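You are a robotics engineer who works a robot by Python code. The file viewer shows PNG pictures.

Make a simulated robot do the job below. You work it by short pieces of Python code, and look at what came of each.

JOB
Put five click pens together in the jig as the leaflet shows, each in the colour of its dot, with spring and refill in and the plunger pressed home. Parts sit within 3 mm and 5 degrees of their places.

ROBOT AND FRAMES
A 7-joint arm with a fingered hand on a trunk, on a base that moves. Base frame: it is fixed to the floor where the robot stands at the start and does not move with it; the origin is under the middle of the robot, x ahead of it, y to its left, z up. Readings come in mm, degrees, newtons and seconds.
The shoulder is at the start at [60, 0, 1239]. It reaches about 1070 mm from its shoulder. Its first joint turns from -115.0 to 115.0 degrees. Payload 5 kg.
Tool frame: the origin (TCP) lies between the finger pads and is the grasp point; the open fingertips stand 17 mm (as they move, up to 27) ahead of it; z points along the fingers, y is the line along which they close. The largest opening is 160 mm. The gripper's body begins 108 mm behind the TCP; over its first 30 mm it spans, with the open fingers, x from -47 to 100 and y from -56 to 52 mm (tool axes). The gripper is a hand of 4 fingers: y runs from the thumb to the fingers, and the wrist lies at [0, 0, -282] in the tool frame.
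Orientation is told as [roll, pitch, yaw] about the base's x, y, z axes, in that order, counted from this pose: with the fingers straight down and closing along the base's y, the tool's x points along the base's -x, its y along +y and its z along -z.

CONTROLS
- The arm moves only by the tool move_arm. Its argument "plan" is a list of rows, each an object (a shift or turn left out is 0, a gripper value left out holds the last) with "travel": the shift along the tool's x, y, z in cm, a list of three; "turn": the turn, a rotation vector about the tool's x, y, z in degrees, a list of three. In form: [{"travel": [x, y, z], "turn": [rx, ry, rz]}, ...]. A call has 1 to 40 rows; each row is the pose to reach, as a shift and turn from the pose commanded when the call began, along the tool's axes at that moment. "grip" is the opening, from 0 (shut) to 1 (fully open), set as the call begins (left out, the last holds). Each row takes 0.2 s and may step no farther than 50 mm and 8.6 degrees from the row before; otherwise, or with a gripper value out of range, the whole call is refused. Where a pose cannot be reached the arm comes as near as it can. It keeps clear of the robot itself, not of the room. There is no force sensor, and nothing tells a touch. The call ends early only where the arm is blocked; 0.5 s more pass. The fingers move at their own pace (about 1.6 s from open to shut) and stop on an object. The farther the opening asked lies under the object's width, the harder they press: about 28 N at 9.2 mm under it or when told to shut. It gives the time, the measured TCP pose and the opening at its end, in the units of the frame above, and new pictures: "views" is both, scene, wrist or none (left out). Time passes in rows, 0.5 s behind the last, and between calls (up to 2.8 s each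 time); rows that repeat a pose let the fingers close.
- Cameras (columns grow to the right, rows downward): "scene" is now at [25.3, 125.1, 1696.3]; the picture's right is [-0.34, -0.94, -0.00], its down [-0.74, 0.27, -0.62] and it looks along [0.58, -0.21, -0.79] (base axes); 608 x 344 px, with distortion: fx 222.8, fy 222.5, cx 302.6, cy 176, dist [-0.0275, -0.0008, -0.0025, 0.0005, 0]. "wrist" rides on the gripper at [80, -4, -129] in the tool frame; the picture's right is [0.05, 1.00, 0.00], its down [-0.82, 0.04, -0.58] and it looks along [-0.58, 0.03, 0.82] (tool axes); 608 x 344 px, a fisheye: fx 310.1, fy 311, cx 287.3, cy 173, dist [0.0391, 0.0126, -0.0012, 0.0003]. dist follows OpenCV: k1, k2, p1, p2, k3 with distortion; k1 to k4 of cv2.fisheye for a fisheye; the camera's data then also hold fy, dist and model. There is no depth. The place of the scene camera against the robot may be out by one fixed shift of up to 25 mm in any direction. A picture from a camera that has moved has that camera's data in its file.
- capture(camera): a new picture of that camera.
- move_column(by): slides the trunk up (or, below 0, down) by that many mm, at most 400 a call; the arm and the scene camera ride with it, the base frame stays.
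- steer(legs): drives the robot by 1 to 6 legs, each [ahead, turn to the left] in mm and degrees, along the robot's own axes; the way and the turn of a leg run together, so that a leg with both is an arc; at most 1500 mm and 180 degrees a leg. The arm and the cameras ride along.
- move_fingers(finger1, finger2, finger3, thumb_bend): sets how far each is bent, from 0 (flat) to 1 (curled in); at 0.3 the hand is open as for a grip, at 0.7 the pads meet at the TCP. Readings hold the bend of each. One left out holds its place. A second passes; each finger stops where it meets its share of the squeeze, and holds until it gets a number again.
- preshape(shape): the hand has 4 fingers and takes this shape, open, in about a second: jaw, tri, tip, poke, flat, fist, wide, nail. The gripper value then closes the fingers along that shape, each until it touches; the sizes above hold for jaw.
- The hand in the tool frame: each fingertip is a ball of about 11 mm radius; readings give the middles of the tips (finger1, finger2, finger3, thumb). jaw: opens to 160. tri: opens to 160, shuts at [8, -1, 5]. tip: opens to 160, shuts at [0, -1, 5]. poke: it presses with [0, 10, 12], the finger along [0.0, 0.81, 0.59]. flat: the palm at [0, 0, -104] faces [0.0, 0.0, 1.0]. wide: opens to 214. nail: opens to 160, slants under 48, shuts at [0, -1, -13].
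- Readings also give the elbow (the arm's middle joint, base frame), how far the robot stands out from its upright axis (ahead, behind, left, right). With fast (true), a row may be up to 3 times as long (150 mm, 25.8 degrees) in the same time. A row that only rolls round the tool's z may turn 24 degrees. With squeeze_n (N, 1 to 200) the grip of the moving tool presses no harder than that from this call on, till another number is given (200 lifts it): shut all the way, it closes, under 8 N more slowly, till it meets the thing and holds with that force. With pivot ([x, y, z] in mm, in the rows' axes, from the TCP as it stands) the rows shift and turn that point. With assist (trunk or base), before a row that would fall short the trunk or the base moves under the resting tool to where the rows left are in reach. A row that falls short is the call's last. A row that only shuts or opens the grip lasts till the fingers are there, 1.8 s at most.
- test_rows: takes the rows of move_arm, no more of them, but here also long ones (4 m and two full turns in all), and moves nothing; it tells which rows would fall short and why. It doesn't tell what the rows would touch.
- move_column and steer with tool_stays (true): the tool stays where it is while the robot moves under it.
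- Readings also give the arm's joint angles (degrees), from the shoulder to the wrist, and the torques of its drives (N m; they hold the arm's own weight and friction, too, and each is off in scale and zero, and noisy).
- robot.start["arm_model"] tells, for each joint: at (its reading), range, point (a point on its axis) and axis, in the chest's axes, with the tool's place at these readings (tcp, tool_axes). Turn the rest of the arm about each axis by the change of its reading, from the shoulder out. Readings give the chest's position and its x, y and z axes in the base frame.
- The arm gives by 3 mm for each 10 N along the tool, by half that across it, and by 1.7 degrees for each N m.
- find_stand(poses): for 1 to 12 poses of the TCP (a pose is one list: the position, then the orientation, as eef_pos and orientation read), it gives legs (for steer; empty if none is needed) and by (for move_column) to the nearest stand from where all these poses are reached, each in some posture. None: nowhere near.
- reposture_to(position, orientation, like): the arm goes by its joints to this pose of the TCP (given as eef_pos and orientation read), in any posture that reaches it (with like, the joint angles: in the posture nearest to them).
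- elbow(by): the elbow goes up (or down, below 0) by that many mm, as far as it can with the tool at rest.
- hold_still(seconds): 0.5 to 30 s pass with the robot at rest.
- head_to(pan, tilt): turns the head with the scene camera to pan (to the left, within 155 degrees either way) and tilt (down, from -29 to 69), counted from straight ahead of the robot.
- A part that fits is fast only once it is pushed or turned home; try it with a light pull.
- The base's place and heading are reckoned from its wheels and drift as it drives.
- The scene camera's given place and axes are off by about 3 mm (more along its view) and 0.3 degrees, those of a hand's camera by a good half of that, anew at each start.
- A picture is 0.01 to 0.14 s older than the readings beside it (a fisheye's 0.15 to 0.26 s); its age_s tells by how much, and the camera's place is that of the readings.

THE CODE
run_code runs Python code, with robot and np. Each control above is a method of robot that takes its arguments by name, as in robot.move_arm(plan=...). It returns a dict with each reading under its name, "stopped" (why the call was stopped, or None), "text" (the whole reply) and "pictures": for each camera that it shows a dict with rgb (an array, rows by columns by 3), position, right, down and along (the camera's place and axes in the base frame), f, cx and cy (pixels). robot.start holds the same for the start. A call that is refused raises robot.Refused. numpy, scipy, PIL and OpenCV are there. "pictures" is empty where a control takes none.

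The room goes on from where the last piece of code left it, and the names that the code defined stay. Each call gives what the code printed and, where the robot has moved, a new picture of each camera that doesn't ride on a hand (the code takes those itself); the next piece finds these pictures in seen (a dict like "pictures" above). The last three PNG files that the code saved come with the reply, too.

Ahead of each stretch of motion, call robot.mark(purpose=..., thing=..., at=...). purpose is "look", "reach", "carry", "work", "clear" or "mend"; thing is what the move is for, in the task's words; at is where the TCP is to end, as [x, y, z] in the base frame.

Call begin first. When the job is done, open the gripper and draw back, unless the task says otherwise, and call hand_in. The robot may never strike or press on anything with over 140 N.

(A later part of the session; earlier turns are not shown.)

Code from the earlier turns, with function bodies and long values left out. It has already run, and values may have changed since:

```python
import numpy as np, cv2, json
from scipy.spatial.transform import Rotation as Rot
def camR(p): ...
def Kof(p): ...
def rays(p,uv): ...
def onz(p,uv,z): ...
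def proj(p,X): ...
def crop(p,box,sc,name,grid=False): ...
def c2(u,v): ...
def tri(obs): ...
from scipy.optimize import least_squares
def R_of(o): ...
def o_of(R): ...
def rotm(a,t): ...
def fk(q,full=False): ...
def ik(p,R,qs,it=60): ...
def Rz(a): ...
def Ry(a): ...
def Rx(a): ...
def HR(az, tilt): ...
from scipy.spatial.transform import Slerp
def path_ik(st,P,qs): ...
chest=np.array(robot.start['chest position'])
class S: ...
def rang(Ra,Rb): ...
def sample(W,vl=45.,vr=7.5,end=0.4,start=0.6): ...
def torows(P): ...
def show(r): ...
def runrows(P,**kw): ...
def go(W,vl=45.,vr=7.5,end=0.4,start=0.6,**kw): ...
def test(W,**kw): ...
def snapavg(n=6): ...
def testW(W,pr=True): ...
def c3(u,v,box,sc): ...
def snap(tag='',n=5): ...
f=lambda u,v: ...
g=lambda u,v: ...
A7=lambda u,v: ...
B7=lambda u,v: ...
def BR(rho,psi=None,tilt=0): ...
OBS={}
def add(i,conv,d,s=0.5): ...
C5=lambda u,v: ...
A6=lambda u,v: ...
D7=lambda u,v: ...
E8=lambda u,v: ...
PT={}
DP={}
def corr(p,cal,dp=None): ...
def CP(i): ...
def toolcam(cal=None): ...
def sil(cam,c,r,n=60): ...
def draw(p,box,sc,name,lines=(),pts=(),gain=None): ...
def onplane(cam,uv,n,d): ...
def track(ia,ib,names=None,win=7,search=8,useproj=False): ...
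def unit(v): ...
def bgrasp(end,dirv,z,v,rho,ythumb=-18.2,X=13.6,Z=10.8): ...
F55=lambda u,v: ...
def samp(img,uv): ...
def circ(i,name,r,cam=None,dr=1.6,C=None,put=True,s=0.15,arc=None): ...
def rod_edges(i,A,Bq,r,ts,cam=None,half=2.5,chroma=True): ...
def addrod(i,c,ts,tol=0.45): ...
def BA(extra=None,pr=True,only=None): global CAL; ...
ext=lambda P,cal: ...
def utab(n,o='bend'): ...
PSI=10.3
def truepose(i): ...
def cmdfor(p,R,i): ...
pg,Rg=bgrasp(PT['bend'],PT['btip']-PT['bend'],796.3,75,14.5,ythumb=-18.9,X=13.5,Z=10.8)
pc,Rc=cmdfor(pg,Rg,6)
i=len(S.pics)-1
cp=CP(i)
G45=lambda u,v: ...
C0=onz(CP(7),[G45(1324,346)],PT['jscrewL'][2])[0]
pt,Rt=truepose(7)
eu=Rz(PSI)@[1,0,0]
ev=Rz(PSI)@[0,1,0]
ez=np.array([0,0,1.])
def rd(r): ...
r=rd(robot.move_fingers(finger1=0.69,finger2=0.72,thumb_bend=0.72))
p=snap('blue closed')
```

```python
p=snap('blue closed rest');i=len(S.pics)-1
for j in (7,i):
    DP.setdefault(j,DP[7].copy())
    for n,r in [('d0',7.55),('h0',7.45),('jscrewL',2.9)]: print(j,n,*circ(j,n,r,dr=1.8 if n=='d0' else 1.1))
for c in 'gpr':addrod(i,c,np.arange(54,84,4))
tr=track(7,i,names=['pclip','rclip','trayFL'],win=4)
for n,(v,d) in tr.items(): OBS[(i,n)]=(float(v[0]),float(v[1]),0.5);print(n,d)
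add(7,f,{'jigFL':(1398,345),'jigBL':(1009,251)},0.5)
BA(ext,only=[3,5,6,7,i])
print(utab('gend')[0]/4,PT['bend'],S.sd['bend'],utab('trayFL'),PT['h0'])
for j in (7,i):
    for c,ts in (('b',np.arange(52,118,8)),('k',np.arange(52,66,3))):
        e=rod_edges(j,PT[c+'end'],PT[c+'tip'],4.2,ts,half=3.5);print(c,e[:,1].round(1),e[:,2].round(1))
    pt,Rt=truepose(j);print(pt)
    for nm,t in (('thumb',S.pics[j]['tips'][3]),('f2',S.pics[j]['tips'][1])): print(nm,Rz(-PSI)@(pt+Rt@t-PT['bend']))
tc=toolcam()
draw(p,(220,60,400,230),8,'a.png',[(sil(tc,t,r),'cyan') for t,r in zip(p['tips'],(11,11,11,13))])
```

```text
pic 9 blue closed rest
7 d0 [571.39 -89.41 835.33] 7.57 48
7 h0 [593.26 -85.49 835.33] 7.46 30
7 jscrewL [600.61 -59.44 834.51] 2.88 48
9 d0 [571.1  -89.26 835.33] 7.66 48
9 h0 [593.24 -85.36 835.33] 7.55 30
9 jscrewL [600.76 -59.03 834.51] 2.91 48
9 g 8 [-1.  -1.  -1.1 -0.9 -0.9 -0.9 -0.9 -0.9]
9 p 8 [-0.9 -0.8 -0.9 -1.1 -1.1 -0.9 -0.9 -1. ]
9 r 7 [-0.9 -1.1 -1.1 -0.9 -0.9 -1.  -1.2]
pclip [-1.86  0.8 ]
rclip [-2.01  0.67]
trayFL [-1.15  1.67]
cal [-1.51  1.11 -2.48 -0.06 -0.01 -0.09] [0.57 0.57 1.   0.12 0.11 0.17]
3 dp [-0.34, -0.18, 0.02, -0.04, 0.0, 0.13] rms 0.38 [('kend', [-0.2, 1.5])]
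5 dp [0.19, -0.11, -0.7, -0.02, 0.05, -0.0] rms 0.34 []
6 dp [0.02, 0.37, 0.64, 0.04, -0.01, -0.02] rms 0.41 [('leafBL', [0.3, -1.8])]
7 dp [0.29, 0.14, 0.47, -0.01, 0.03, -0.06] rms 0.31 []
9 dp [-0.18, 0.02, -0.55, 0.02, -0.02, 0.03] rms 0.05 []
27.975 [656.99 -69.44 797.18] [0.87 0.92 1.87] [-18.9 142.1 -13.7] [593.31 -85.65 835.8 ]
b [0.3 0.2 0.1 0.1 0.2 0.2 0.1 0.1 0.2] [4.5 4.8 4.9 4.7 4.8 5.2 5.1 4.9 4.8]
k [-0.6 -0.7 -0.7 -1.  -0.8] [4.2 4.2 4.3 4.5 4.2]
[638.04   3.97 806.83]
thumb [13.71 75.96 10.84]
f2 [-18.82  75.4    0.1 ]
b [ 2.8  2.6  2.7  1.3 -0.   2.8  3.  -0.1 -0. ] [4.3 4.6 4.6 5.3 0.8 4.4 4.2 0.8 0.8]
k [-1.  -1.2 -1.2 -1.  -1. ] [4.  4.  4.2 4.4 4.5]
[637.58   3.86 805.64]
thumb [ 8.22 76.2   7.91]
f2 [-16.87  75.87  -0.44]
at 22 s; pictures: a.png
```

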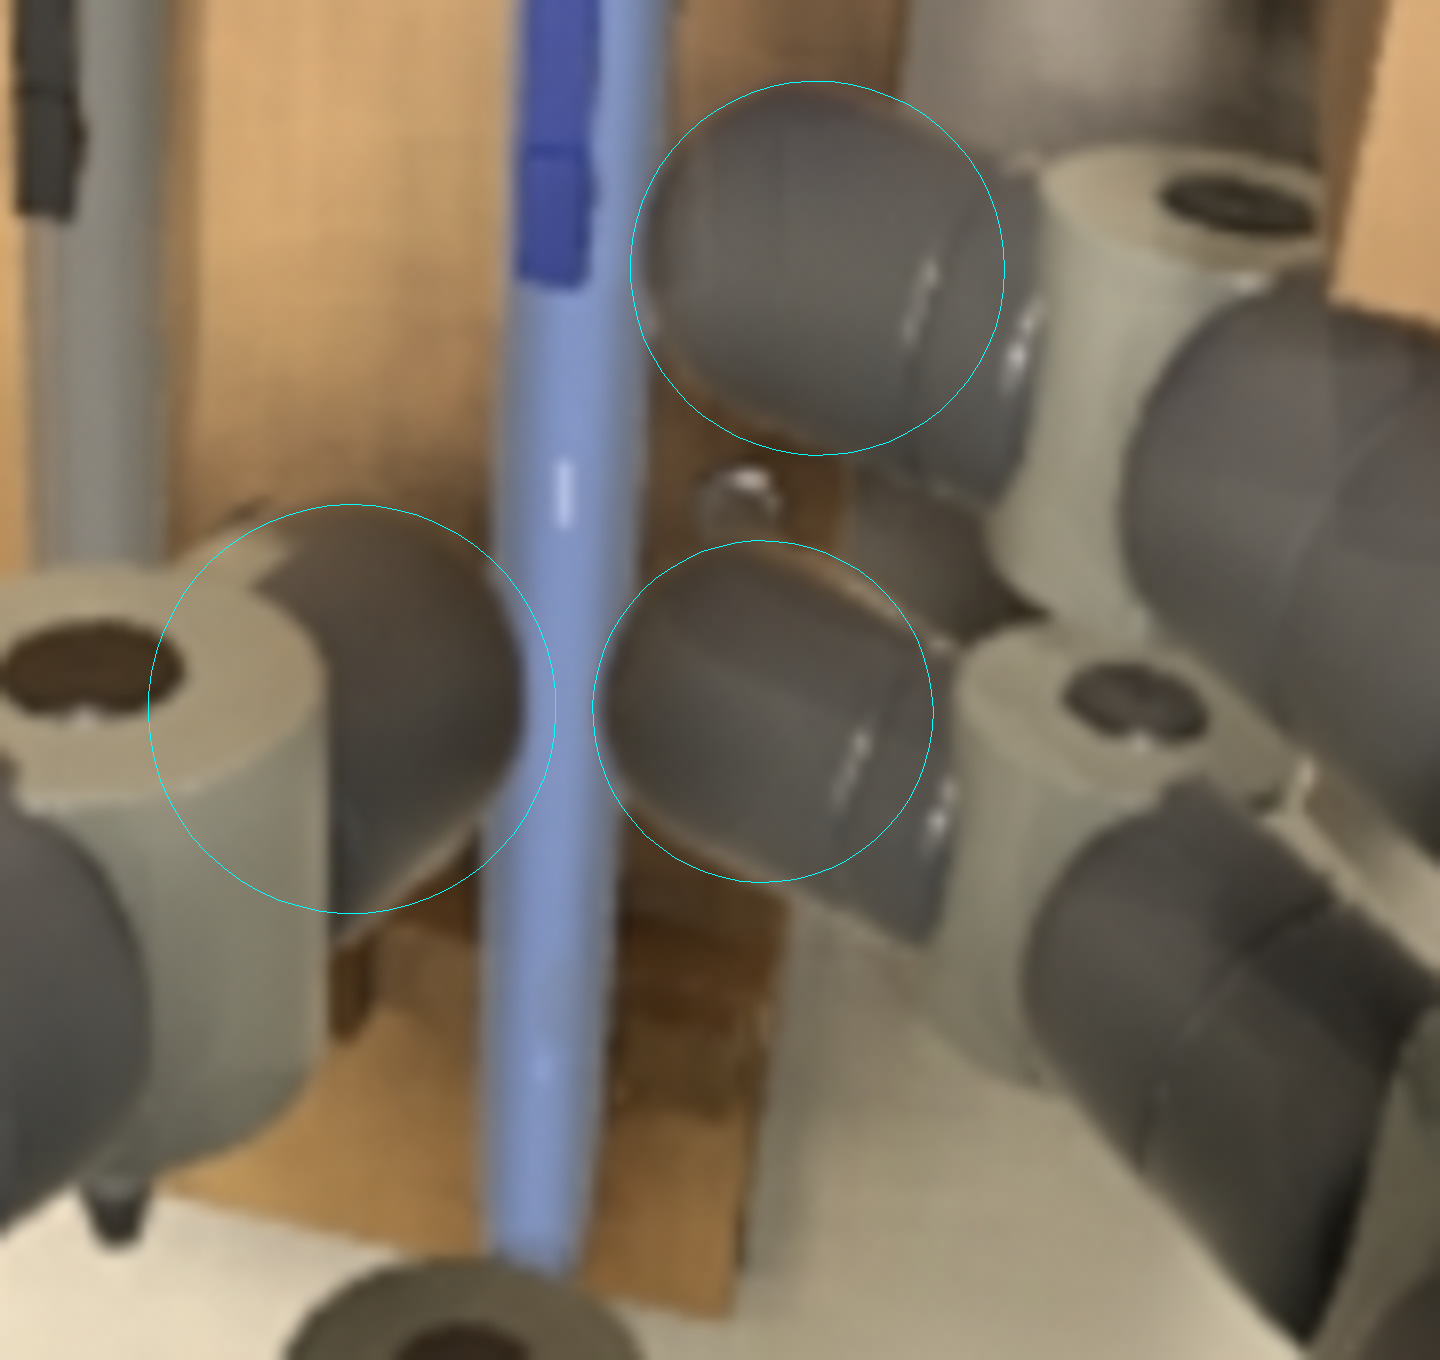

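```python
ZB=796.0
cb=PT['bend']+ev*75-2.7*eu;cb[2]=ZB
Rg=BR(10,PSI);pg=cb-Rg@np.array([0,-0.3,6.3])
pc,Rc=cmdfor(pg,Rg,9);print(pg,pc-S.p)
robot.mark(purpose='mend',thing='blue barrel (deeper pinch)',at=pg.round().tolist())
r=rd(robot.move_fingers(finger1=0.675,finger2=0.675,thumb_bend=0.682))
r=go([(pc,Rc)],vl=5,vr=3,end=0.5)
r=rd(robot.move_fingers(finger1=0.685,finger2=0.72,thumb_bend=0.72))
p=snap('blue closed 2');i=len(S.pics)-1;print(truepose(i)[0])
draw(p,(130,0,450,260),4,'a.png')
```

```text
[639.56   3.62 802.15] [ 1.98 -0.23 -3.49]
t 22.9 stop None pos [638.8, 4.1, 805.4] ori [-15.1, -0.1, 100.5] w 28.5 q [2.9, 54.2, 2.2, 106.2, 14.0, 6.0, 150.8] chest 1238.7
   err [-0.7  0.8  1.5] [ 0.16 -0.04  0.09]
   tips [[30.0, 14.2, 4.6], [-0.1, 14.9, 5.1], [-30.0, -25.1, -52.7], [-0.2, -17.4, 4.2]] [0.69, 0.68, 1.0, 0.67] tq [0.3, -22.76, 0.72, -4.52, 0.03, 0.07, 0.33]
t 23.9 stop None pos [638.0, 3.1, 802.9] ori [-9.8, 0.4, 100.6] w 28.1 q [-3.1, 55.5, -4.4, 101.5, 16.3, 16.3, 146.9] chest 1241.5
   err [-3.5  0.1  2.4] [-0.4   0.22  0.25]
t 24.8 stop None pos [640.4, 4.5, 804.0] ori [-9.9, 0.4, 100.5] w 25.7 q [-3.2, 55.5, -4.4, 101.5, 16.3, 16.4, 147.0] chest 1241.5
   err [-1.1  1.5  3.5] [-0.38  0.12  0.15]
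   tips [[29.5, 14.2, 6.0], [0.0, 13.4, 5.7], [-30.0, -25.1, -52.7], [-0.1, -13.1, 3.0]] [0.69, 0.69, 1.0, 0.69] tq [1.22, -20.52, -0.99, -4.33, -0.21, -0.01, 0.08]
pic 10 blue closed 2
[639.76   3.69 804.69]
at 25 s; pictures: scene, a.png
```

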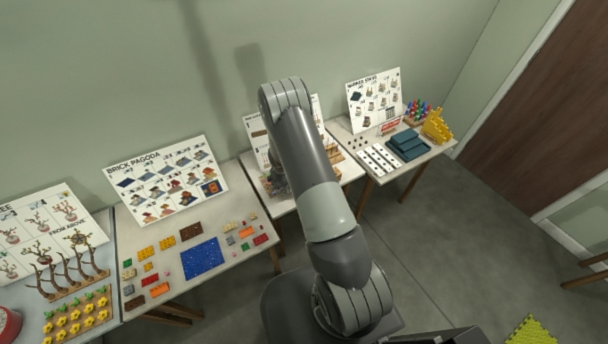

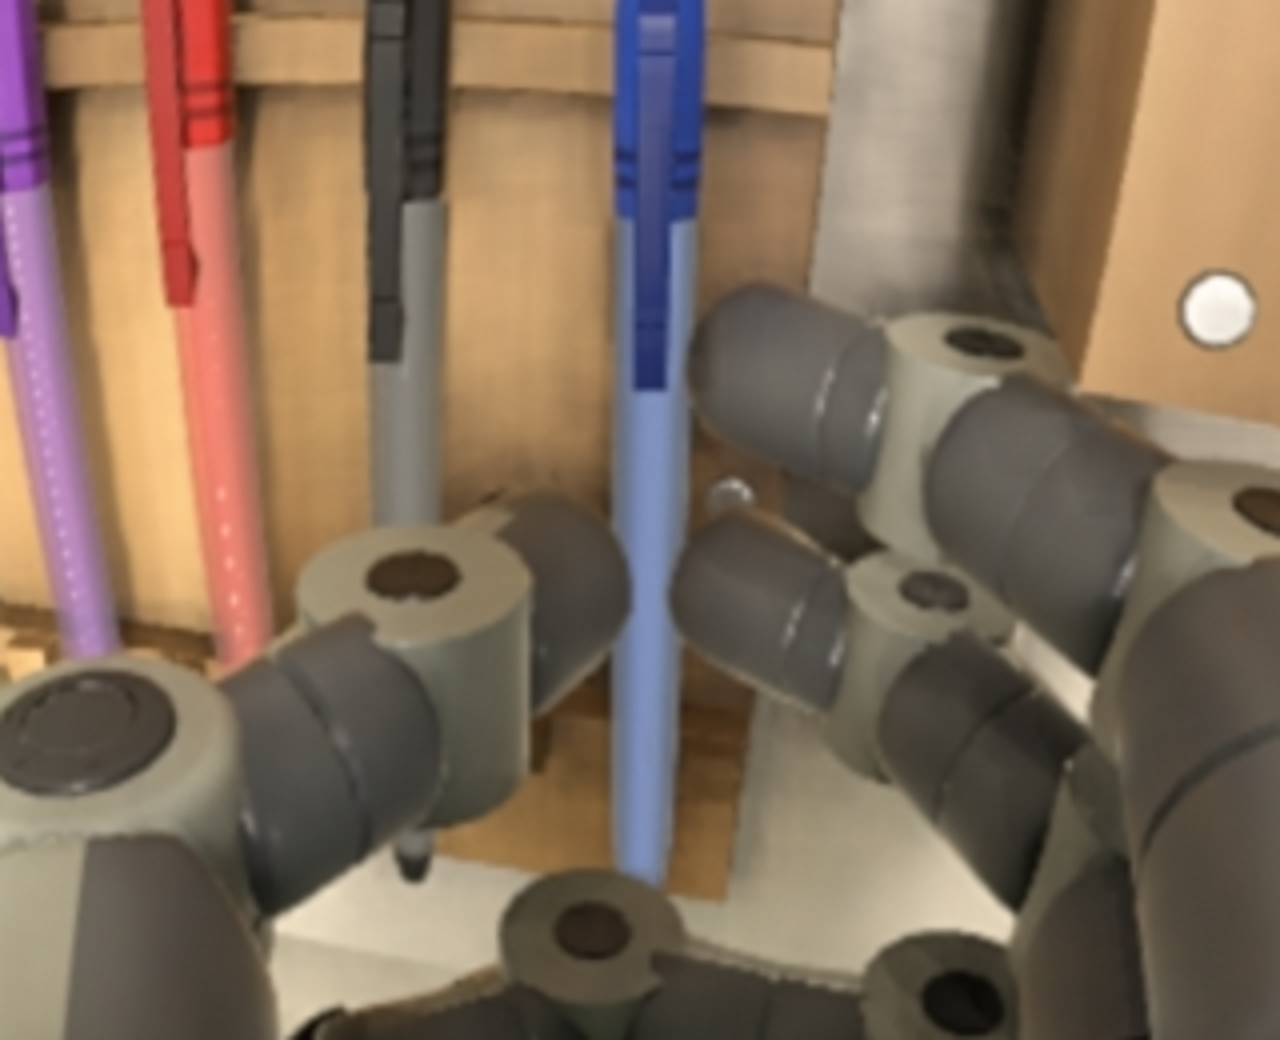

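```python
robot.mark(purpose='carry',thing='blue barrel',at=(S.p+[0,0,18]).round().tolist())
r=rd(go([(S.p+[0,0,18],S.R)],vl=7,end=0.4))
p=snap('blue lifted');draw(p,(130,0,450,260),4,'a.png')
r=rd(robot.hold_still(seconds=1.0))
p=snap('blue lifted 2');draw(p,(130,0,450,260),4,'b.png')
```

```text
t 26.0 stop None pos [638.0, 2.7, 818.5] ori [-9.9, 0.1, 100.6] w 25.0 q [-3.4, 53.6, -4.7, 102.5, 16.3, 17.4, 146.4] chest 1240.7
   err [-3.5 -0.3  0. ] [-0.08  0.18  0.25]
t 26.0 stop None pos [638.0, 2.7, 818.5] ori [-9.9, 0.1, 100.6] w 25.0 q [-3.4, 53.6, -4.7, 102.5, 16.3, 17.4, 146.4] chest 1240.7
   err [-3.5 -0.3  0. ] [-0.08  0.18  0.25]
   tips [[29.9, 15.8, 5.3], [0.0, 15.3, 7.1], [-30.0, -25.1, -52.7], [0.3, -12.0, 3.6]] [0.68, 0.67, 1.0, 0.7] tq [0.05, -26.2, -0.72, -6.72, -0.09, -0.2, 0.09]
pic 11 blue lifted
t 27.0 stop None pos [637.9, 2.9, 818.4] ori [-9.8, 0.1, 100.6] w 24.9 q [-3.4, 53.7, -4.7, 102.5, 16.2, 17.5, 146.4] chest 1240.8
   err [-3.6 -0.1 -0.1] [-0.1   0.27  0.25]
   tips [[30.0, 14.1, 6.3], [0.0, 15.3, 7.1], [-30.0, -25.1, -52.7], [0.3, -12.0, 3.6]] [0.68, 0.67, 1.0, 0.7] tq [0.99, -25.8, -0.6, -6.78, -0.04, -0.41, 0.11]
pic 12 blue lifted 2
at 27 s; pictures: scene, a.png, b.png
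```

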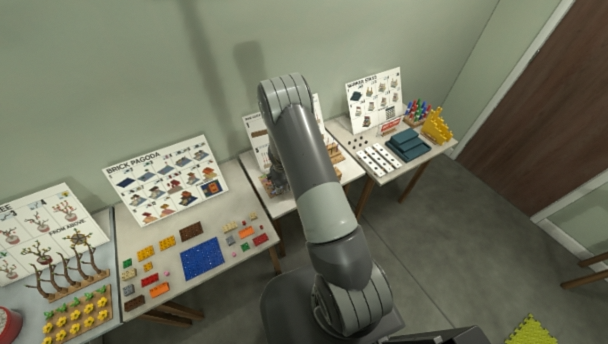

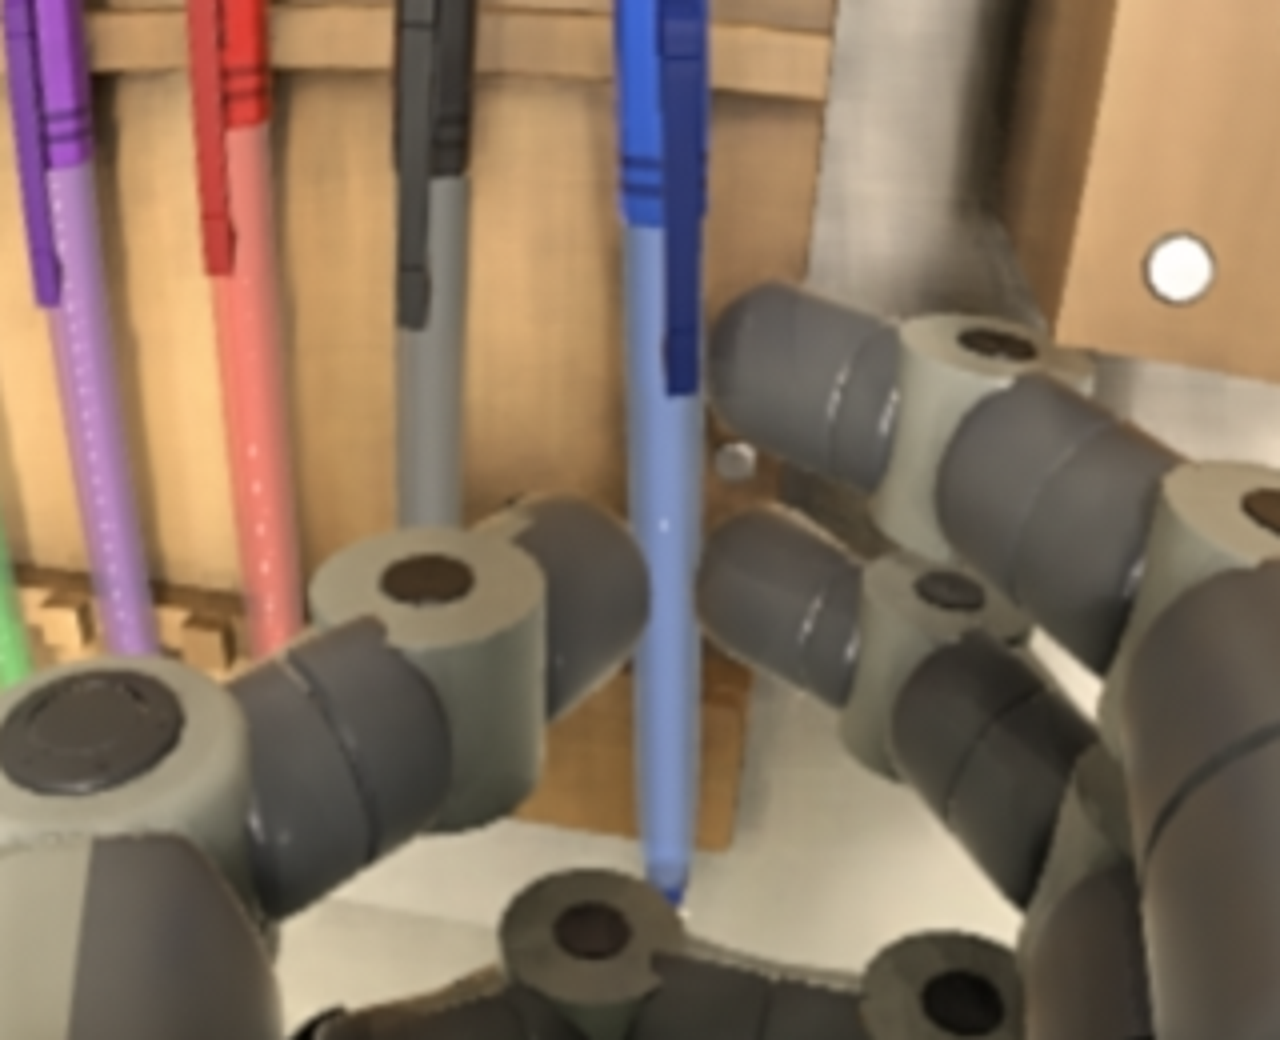

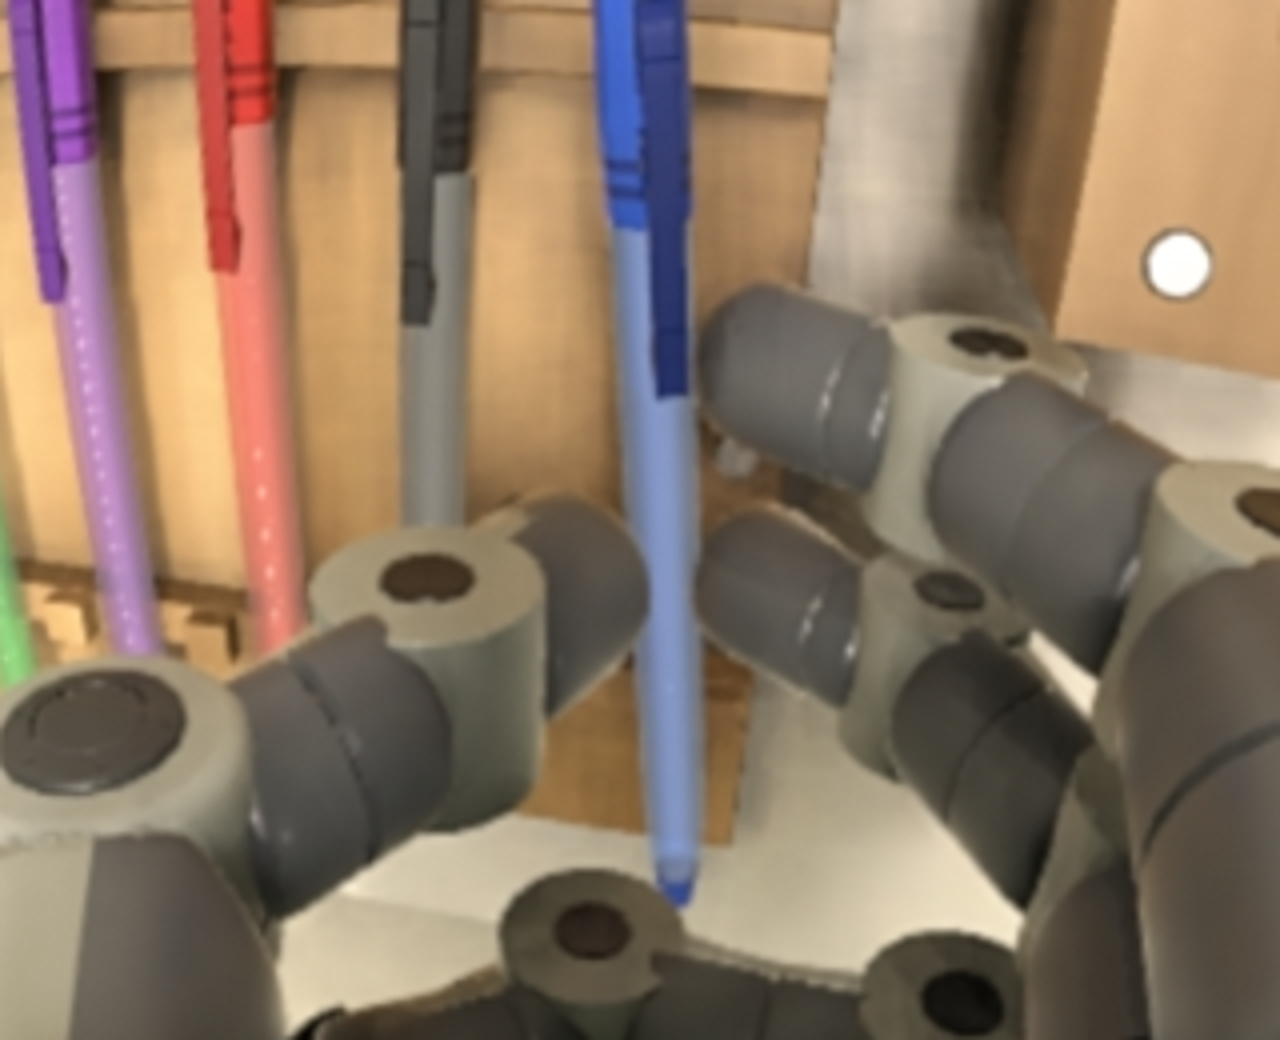

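```python
p=S.pics[12]
draw(p,(255,0,335,110),10,'a.png');draw(p,(270,180,330,245),14,'b.png')
draw(S.pics[6],(270,0,350,110),10,'c.png')
```

```text
at 27 s; pictures: a.png, b.png, c.png
```

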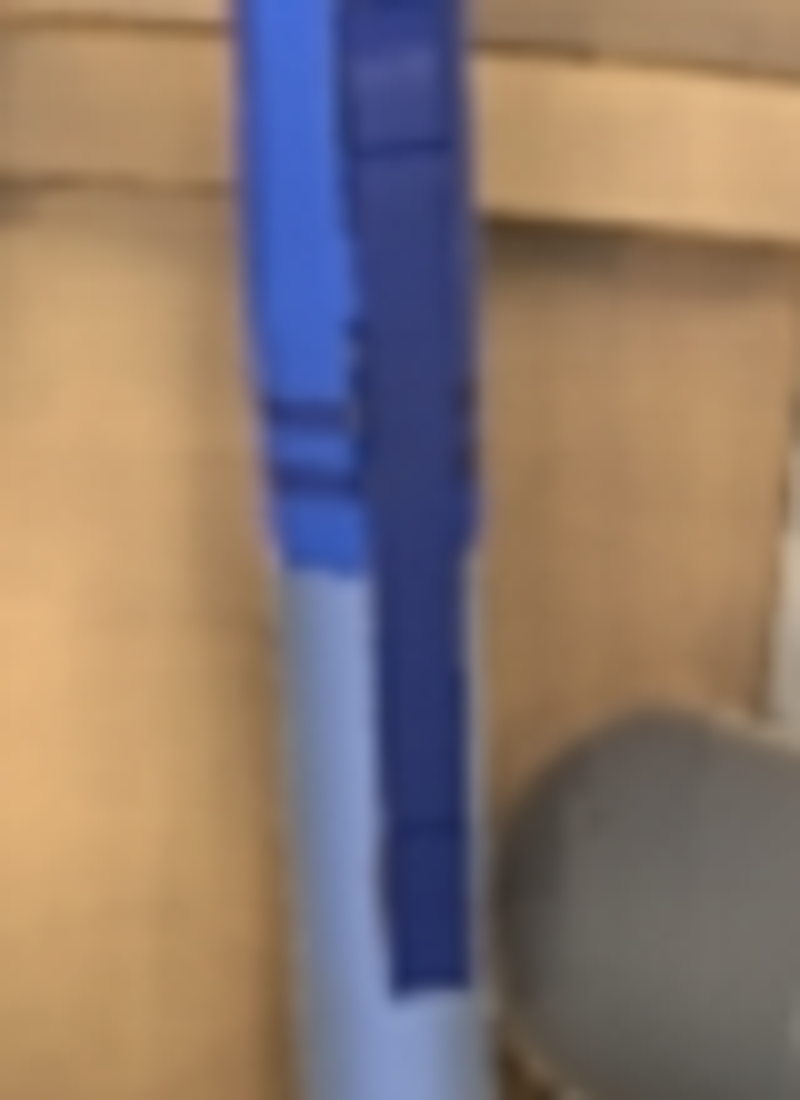

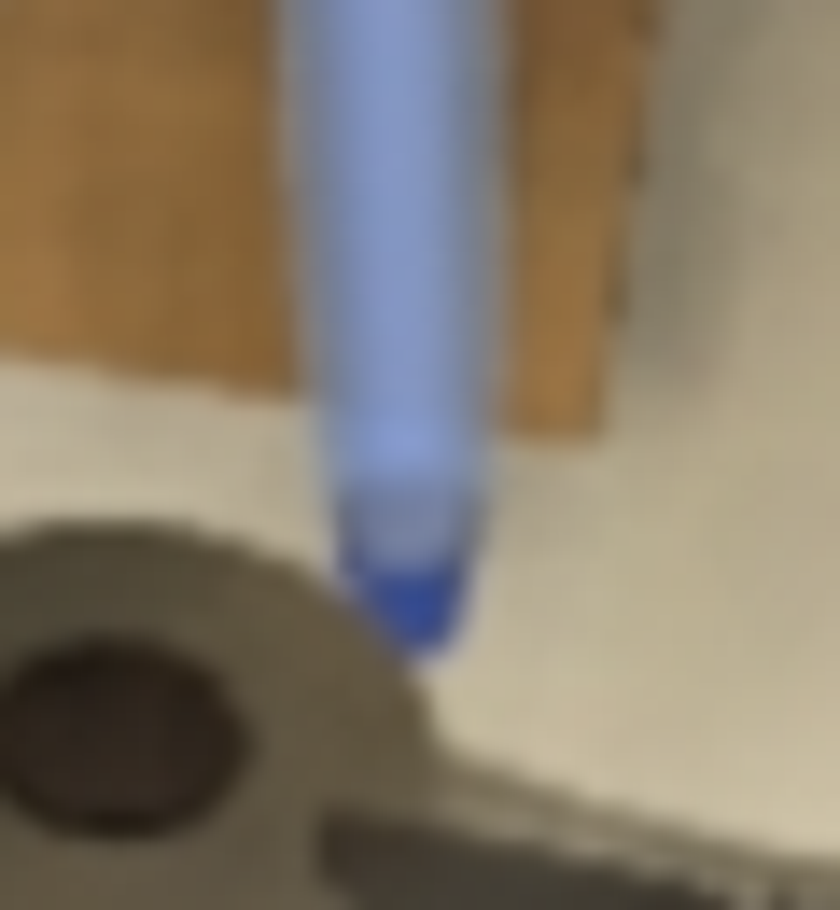

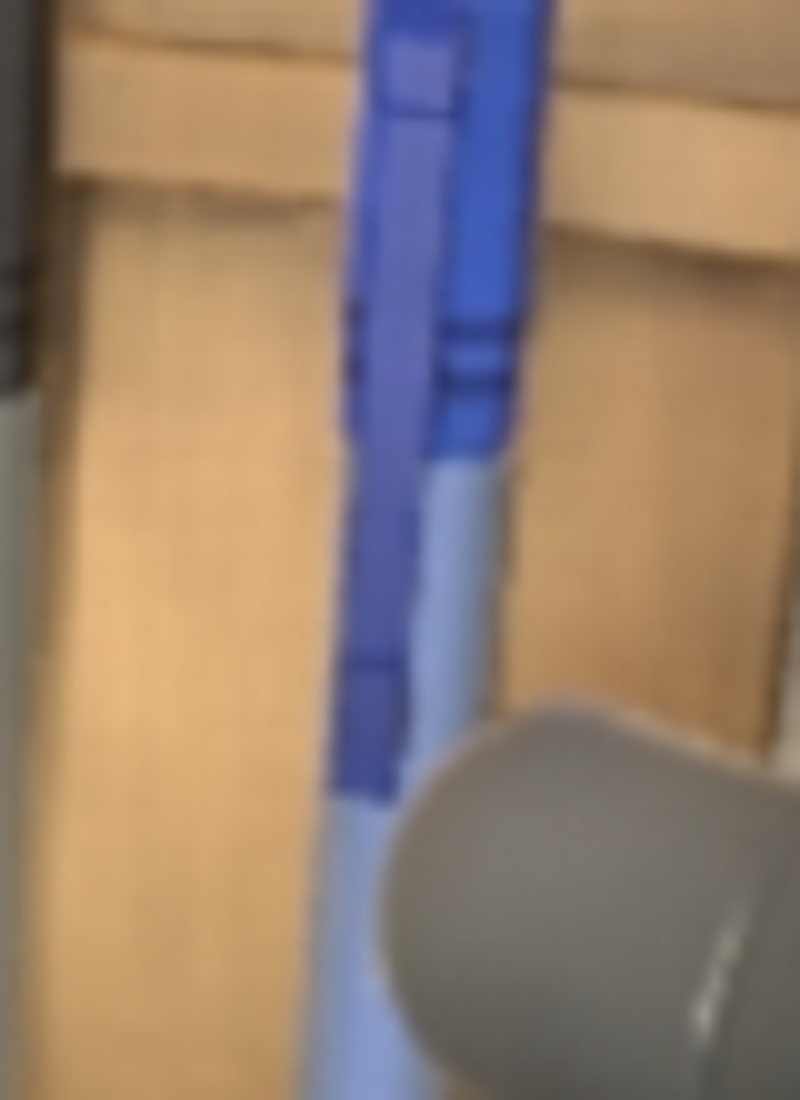

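```python
def s_of(cam,A,d,uv,h):
    def e(s):
        c=A+d*s[0];w=cam['position']-c;w=unit(w-d*(w@d));return [proj(cam,c+w*h)[0][1]-uv[1]]
    return least_squares(e,[40.]).x[0]
cp=CP(6);A=PT['bend'].copy();A[2]=ZB;d=unit((PT['btip']-PT['bend'])*[1,1,0])
c10=lambda u,v:c3(u,v,(270,0),10)
FE={}
for n,uv,h in [('lineA',c10(420,113),6.8),('ring2',c10(478,380),4.5),('col',c10(465,459),4.2),('clipline',c10(375,660),6.5),('clip',c10(365,799),6.5),('tip',c3(757,760,(230,130),11),0.5)]:
    FE[n]=(s_of(cp,A,d,uv,h),h)
print(FE)
def inhand(i,feats,mids,s0,z0=10,sz=2.0,ss=0.7):
    tc=toolcam();rm=rays(tc,mids)
    def geom(x):
        d=unit([-1,x[3],x[4]]);return np.array([0,x[0],x[1]])-d*x[2],d
    def res(x):
        A,d=geom(x);r=[(x[1]-z0)/sz,(x[2]-s0)/ss,x[4]/0.06]
        for n,uv in feats.items():
            s,h=FE[n];c=A+d*s;w=tc['position']-c;w=unit(w-d*(w@d));r.append((proj(tc,c+w*h)[0][1]-uv[1])/0.4)
        nn=unit(np.cross(A-tc['position'],d));return np.r_[r,rm@nn*310/0.4]
    so=least_squares(res,[0,z0,s0,0,0]);A,d=geom(so.x)
    sd=np.sqrt(np.diag(np.linalg.inv(so.jac.T@so.jac)))
    print('y0,z0,s0',so.x[:3],'yaw,pitch',np.degrees(so.x[3:]),'sd',sd[:3],np.degrees(sd[3:]),'res',so.fun.round(1))
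    return A,d
LB=137.5
a10=lambda u,v:c3(u,v,(255,0),10);b14=lambda u,v:c3(u,v,(270,180),14)
A,d=inhand(12,{'lineA':a10(400,149),'ring2':a10(320,480),'col':a10(330,571),'clipline':a10(425,826),'clip':a10(430,992),'tip':b14(420,660)},[a10(354,30),a10(372,440),a10(381,620),a10(400,1090),b14(392,20),b14(404,430),b14(415,620)],75.7)
tipT=A+d*LB;print('tip in tool',tipT,'dir',d)
for k in range(5):
    if k<4: PT['H%d'%k]=PT['d%d'%k]+PT['h0']-PT['d0']
PT['H4']=PT['H3']+(PT['H3']-PT['H0'])/3
print([PT['H%d'%k].round(1).tolist() for k in range(5)])
def alignR(Rn,dT,dW=(0,0,-1)):
    a=Rn@dT;b=np.array(dW,float);ax=np.cross(a,b);return Rot.from_rotvec(unit(ax)*np.arctan2(np.linalg.norm(ax),a@b)).as_matrix()@Rn
def mid(Ra,Rb,t): return Slerp([0,1],Rot.from_matrix([Ra,Rb]))(t).as_matrix()
for az in (10,0,-10):
    Rp=alignR(HR(az,90),d);ph=PT['H2']+[0,0,14]-Rp@tipT
    W=[(S.p+[2,0,55],mid(S.R,Rp,0.04)),((635,-80,935),mid(S.R,Rp,0.5)),(ph+[0,6,14],mid(S.R,Rp,0.97)),(ph,Rp)]
    print(az,ph,o_of(Rp));testW(W+[(ph-[0,0,50],Rp)])
    q=np.array(S.last['joint angles'])
    for pp,RR in sample(W)[::2]+[(ph-[0,0,50],Rp)]:
        q,e,s=ik(pp-chest,RR,q,it=12)
    print(q,e,s)
```

```text
{'lineA': (np.float64(8.277465952588893), 6.8), 'ring2': (np.float64(23.024239862287182), 4.5), 'col': (np.float64(27.490636699545227), 4.2), 'clipline': (np.float64(38.36673715492317), 6.5), 'clip': (np.float64(46.48399650478906), 6.5), 'tip': (np.float64(137.62973337432456), 0.5)}
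y0,z0,s0 [ 3.08  8.88 75.17] yaw,pitch [5.91 2.26] sd [0.09 0.64 0.28] [0.1  0.41] res [-0.6 -0.8  0.7 -0.4 -0.3  1.1 -0.3 -0.3 -0.  -0.2  0.1 -0.1  0.2 -0.1  0.4 -0.4]
tip in tool [-61.96   9.47  11.33] dir [-0.99  0.1   0.04]
[[593.3, -85.6, 835.8], [601.5, -131.2, 835.8], [609.8, -177.0, 835.8], [618.0, -222.7, 835.8], [626.3, -268.3, 835.8]]
10 [ 600.49 -175.5   912.81] [-69.07  83.7  120.93]
every row is in reach
[  37.08   80.08   -2.7   111.76   -6.95 -120.74  130.21] 1.8858258932114669e-13 0.5585040977492838
0 [ 600.88 -173.92  912.81] [-69.07  83.7  110.93]
every row is in reach
[  25.87   81.17   -6.01  115.99   21.48 -133.88  142.82] 2.947887621525827e-13 0.4672570881826264
-10 [ 601.55 -172.42  912.81] [-69.07  83.7  100.93]
every row is in reach
[   9.52   82.94  -11.12  118.4    52.84 -140.53  160.74] 1.523272125879935e-13 0.3089837812364945
at 27 s; pictures: scene
```

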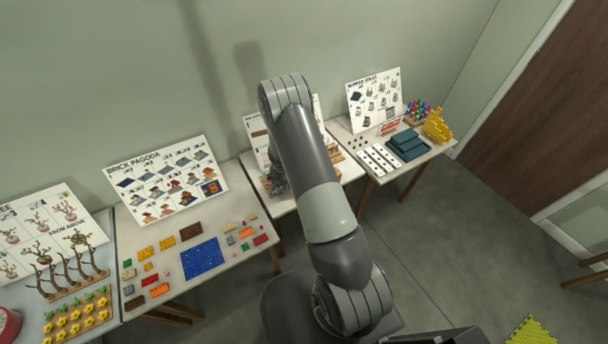

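```python
Rp=alignR(HR(10.3,90),d);ph=PT['H2']+[0,0,14]-Rp@tipT
off=np.array([-2.6,0,0])
W=[(S.p+[2,0,55],mid(S.R,Rp,0.04)),((635,-80,935),mid(S.R,Rp,0.5)),(ph-off+[0,6,14],mid(S.R,Rp,0.97)),(ph-off,Rp)]
robot.mark(purpose='carry',thing='blue barrel',at=(ph-[0,0,48]).round().tolist())
r=go(W,vl=35,vr=7,end=0.15)
r=rd(robot.hold_still(seconds=0.5))
p=snap('blue over hole');i=len(S.pics)-1;cp=CP(i);tc=toolcam()
def ring(cam,C,r,n=40):
    t=np.linspace(0,2*np.pi,n);return proj(cam,np.array(C)+r*np.c_[np.cos(t),np.sin(t),0*t])
def jiglines(cp):
    L=[(ring(cp,PT['H%d'%k],7.45),'cyan') for k in range(5)]+[(ring(cp,PT['H%d'%k]+PT['d0']-PT['h0'],7.55),'cyan') for k in range(5)]
    return L
draw(p,(0,0,608,344),2.6,'w.png',jiglines(cp),pts=[(proj(cp,PT[n]),'cyan') for n in PT if n.startswith(('rf','pl','rs','ra','js'))]+[(proj(tc,[tipT,A+d*27.5]),'yellow')])
pt,Rt=truepose(i);print('tip world',pt+Rt@tipT-PT['H2'])
```

```text
t 31.2 stop None pos [600.0, -176.4, 913.7] ori [-68.3, 83.7, 121.8] w 24.5 q [24.2, 74.4, -14.1, 118.2, 10.2, -133.8, 148.3] chest 1239.1
   err [-3.1 -0.8  0.9] [-0.04  0.07 -0.2 ]
t 31.7 stop None pos [600.1, -176.5, 913.6] ori [-67.9, 83.7, 122.1] w 24.5 q [24.1, 74.4, -14.1, 118.2, 10.2, -133.7, 148.3] chest 1239.1
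   err [-3.  -0.9  0.8] [-0.07  0.11 -0.29]
   tips [[30.0, 14.1, 6.3], [0.0, 15.3, 7.1], [-30.0, -25.1, -52.7], [0.3, -12.0, 3.6]] [0.68, 0.67, 1.0, 0.7] tq [-0.07, -23.22, -1.67, -0.49, 0.02, -1.07, 0.11]
pic 13 blue over hole
tip world [-1.34 -0.94 14.98]
at 32 s; pictures: scene, w.png
```

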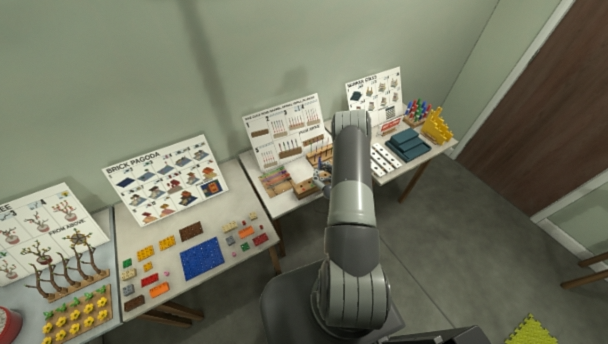

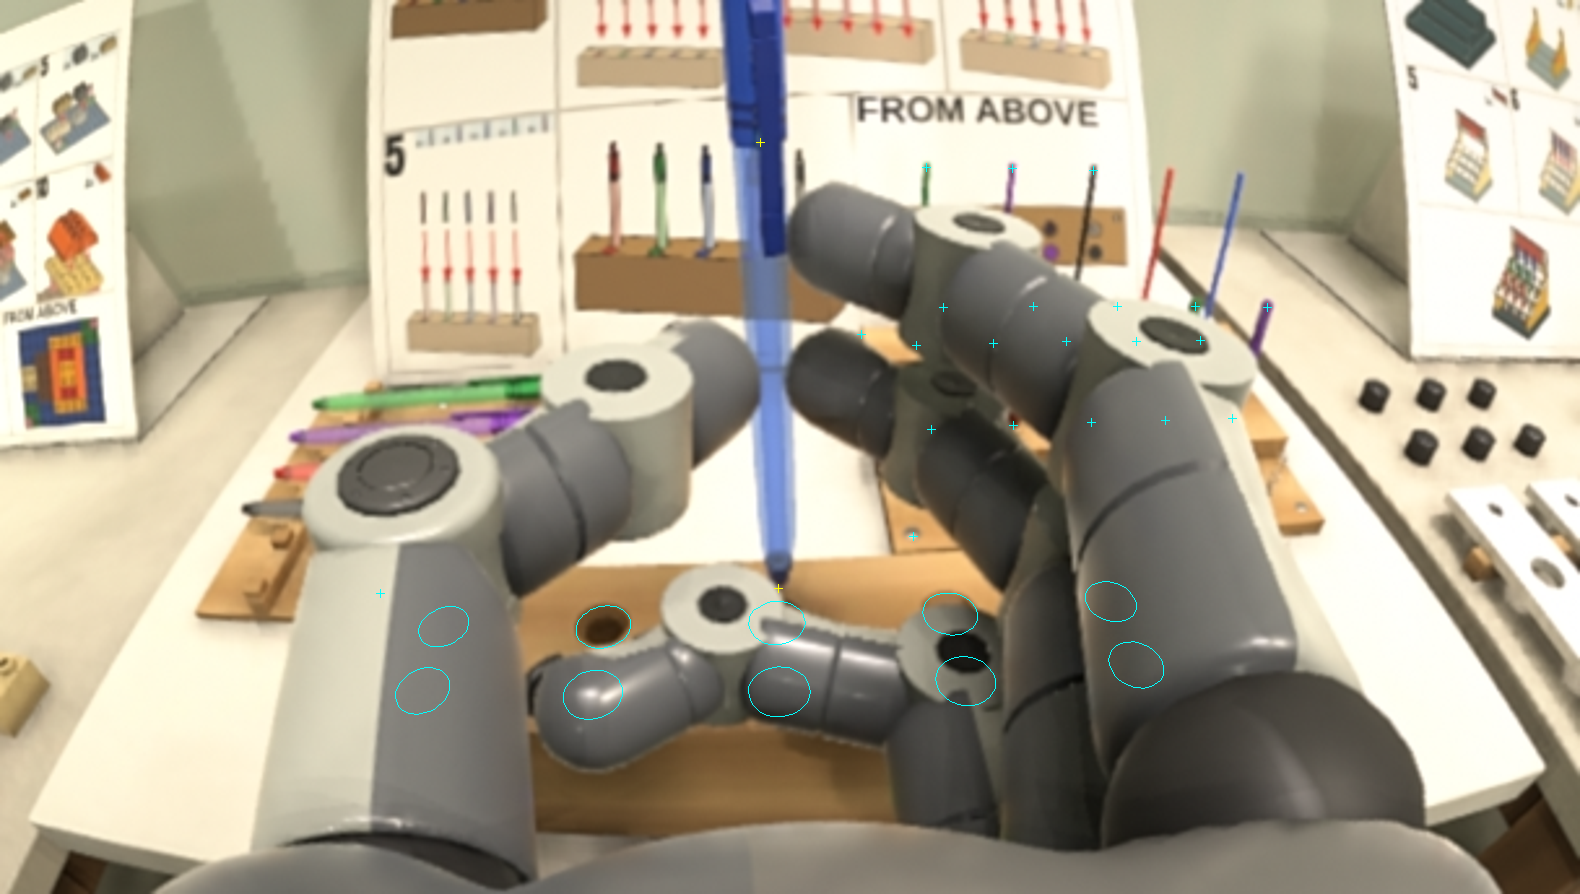

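```python
print('f3 dip',onplane(tc,[f(722,603),f(722,566)],[1,0,0],-19))
i=13
print(circ(i,'h1',7.45,C=PT['H1'],dr=1.5,s=0.3))
add(13,f,{'rf0t':(927,166),'rf1t':(1012,167),'rf2t':(1093,169),'rf3t':(1170,172),'rf4t':(1240,176),'pl4t':(1267,305),'rscrewL':(912,533),'trayFL':(197,613),'gtip':(313,404),'ptip':(290,438),'rtip':(274,473)},0.6)
add(3,f,{'rf3t':(1466,251),'rf4t':(1532,260)},0.7)
BA(ext,only=[13])
def holes():
    for k in range(4): PT['H%d'%k]=PT['d%d'%k]+PT['h0']-PT['d0']
    PT['H4']=PT['H3']+(PT['H3']-PT['H0'])/3
holes()
tipT2=tipT+[0,0.2,1.0]
pt,Rt=truepose(13);e=pt+Rt@tipT2-PT['H2'];print(e,PT['H2'],Rt@d)
robot.mark(purpose='carry',thing='blue barrel',at=(pt-e-[0,0,45]).round().tolist())
p0_=S.p-e
r=go([(p0_+[0,0,5],S.R),(p0_+[0,0,-39],S.R)],vl=10,end=0.4)
r=rd(robot.hold_still(seconds=0.5))
p=snap('blue in');i=len(S.pics)-1;cp=CP(i)
draw(p,(100,0,500,344),3.3,'w.png',jiglines(cp),pts=[(proj(tc,[tipT,A+d*27.5]),'yellow')])
pt,Rt=truepose(i);print('tip world',pt+Rt@tipT-PT['H2'])
```

```text
f3 dip [[-19.    -4.84 -35.85]
 [-19.    -5.07 -26.69]]
(array([ 602.2 , -130.49,  835.82]), np.float64(7.4), 44)
cal [-1.42  1.33 -2.63 -0.09 -0.03 -0.03] [0.52 0.49 0.87 0.11 0.08 0.14]
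13 dp [0.03, -0.09, -0.25, 0.01, 0.02, -0.01] rms 0.15 []
[ 0.03 -1.33 14.21] [ 609.4  -176.67  836.27] [-0. -0. -1.]
t 33.4 stop None pos [600.3, -174.4, 859.5] ori [-68.0, 83.7, 122.0] w 24.7 q [25.4, 82.0, -12.3, 111.5, 11.0, -133.7, 146.8] chest 1237.8
   err [-2.8 -0.2 -0.1] [-0.06  0.1  -0.29]
t 33.9 stop None pos [600.5, -174.2, 859.5] ori [-67.6, 83.7, 122.4] w 24.9 q [25.3, 81.9, -12.3, 111.6, 11.0, -133.7, 146.8] chest 1237.7
   err [-2.6  0.  -0.1] [-0.09  0.14 -0.29]
   tips [[30.8, 14.2, 6.0], [0.0, 15.3, 7.1], [-30.0, -25.1, -52.7], [0.3, -12.0, 3.6]] [0.68, 0.67, 1.0, 0.7] tq [0.05, -24.63, -1.87, -1.26, 0.13, -1.22, 0.02]
pic 14 blue in
tip world [  1.     0.77 -40.04]
at 34 s; pictures: scene, w.png
```

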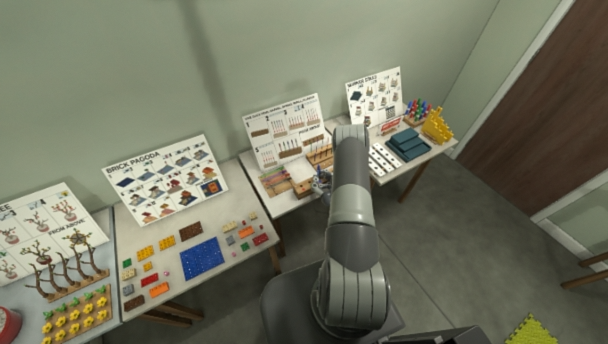

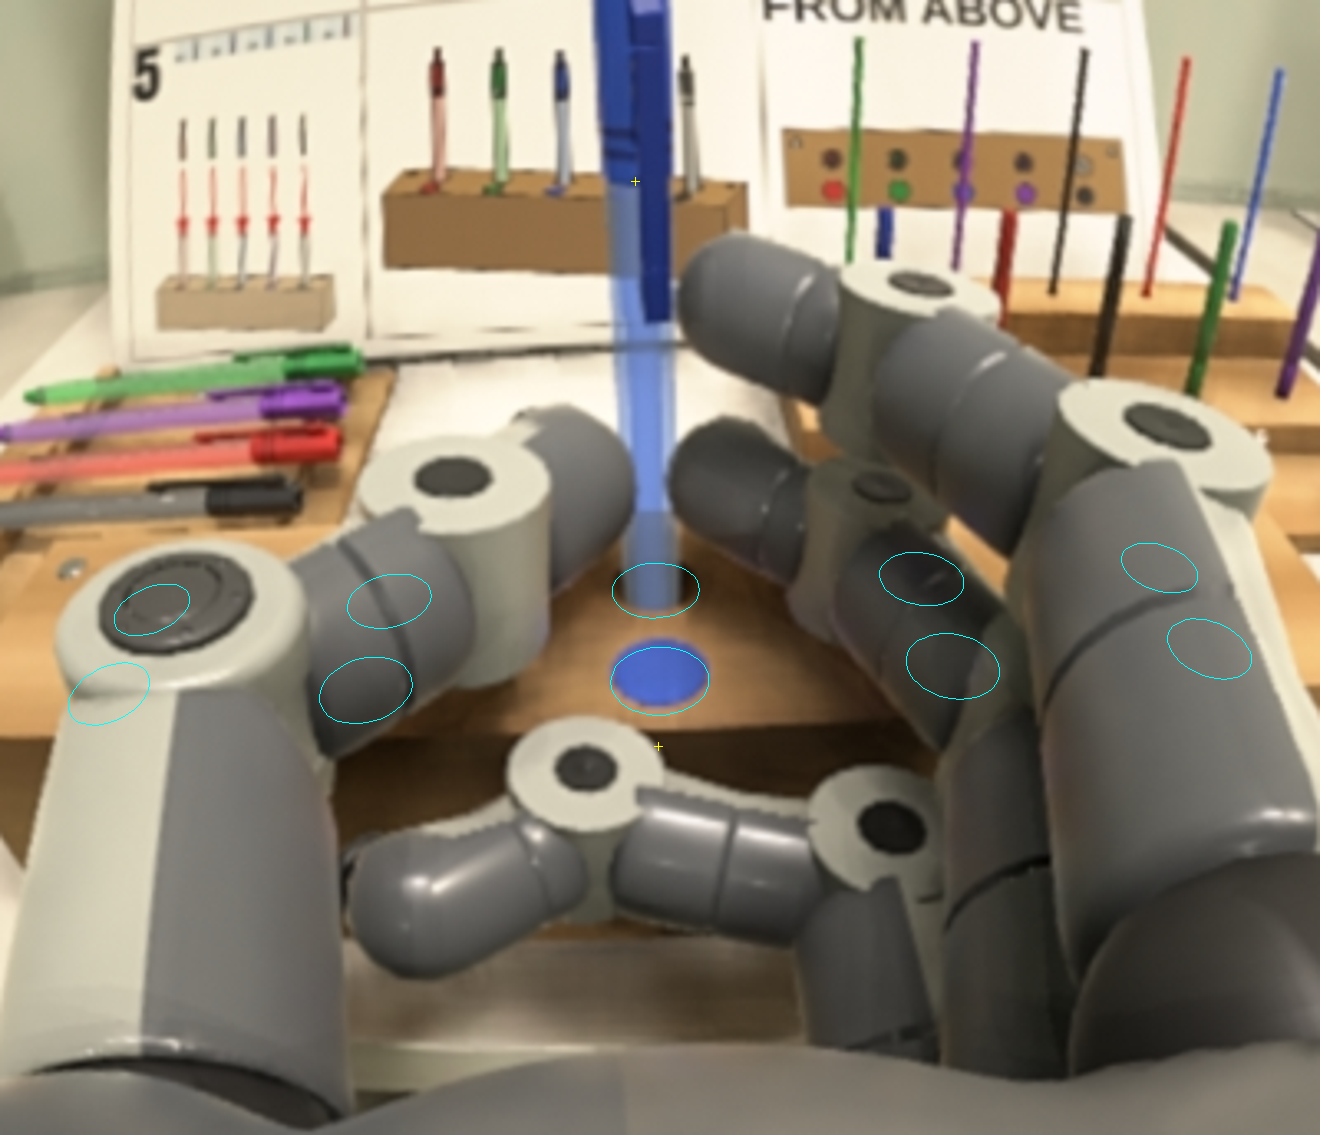

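```python
robot.mark(purpose='work',thing='blue barrel (seat in the jig)',at=(pt-[0,0,7]).round().tolist())
r=go([(S.p-[0,0,7],S.R)],vl=4,end=0.5)
r=rd(robot.hold_still(seconds=0.5))
p=snap('blue seated');i=len(S.pics)-1;cp=CP(i)
draw(p,(100,0,500,344),3.3,'w.png',jiglines(cp),pts=[(proj(tc,[tipT,A+d*27.5]),'yellow')])
pt,Rt=truepose(i);print('tip world',pt+Rt@tipT-PT['H2'])
```

```text
t 35.0 stop None pos [600.3, -173.9, 853.2] ori [-67.9, 83.7, 122.3] w 24.8 q [25.5, 82.9, -12.1, 110.5, 10.8, -133.5, 146.5] chest 1237.8
   err [-2.8  0.3  0.6] [-0.07  0.11 -0.09]
t 35.5 stop None pos [600.1, -173.9, 853.2] ori [-67.9, 83.7, 122.3] w 24.8 q [25.5, 82.9, -12.2, 110.5, 10.8, -133.5, 146.5] chest 1237.8
   err [-3.   0.3  0.6] [-0.07  0.11 -0.09]
   tips [[29.8, 13.5, 6.1], [-0.1, 16.7, 7.2], [-30.7, -25.9, -53.0], [0.3, -12.0, 3.6]] [0.68, 0.67, 1.0, 0.7] tq [-0.59, -22.01, -1.76, -0.59, -0.08, -0.76, 0.11]
pic 15 blue seated
tip world [  0.84   1.79 -45.41]
at 35 s; pictures: scene, w.png
```

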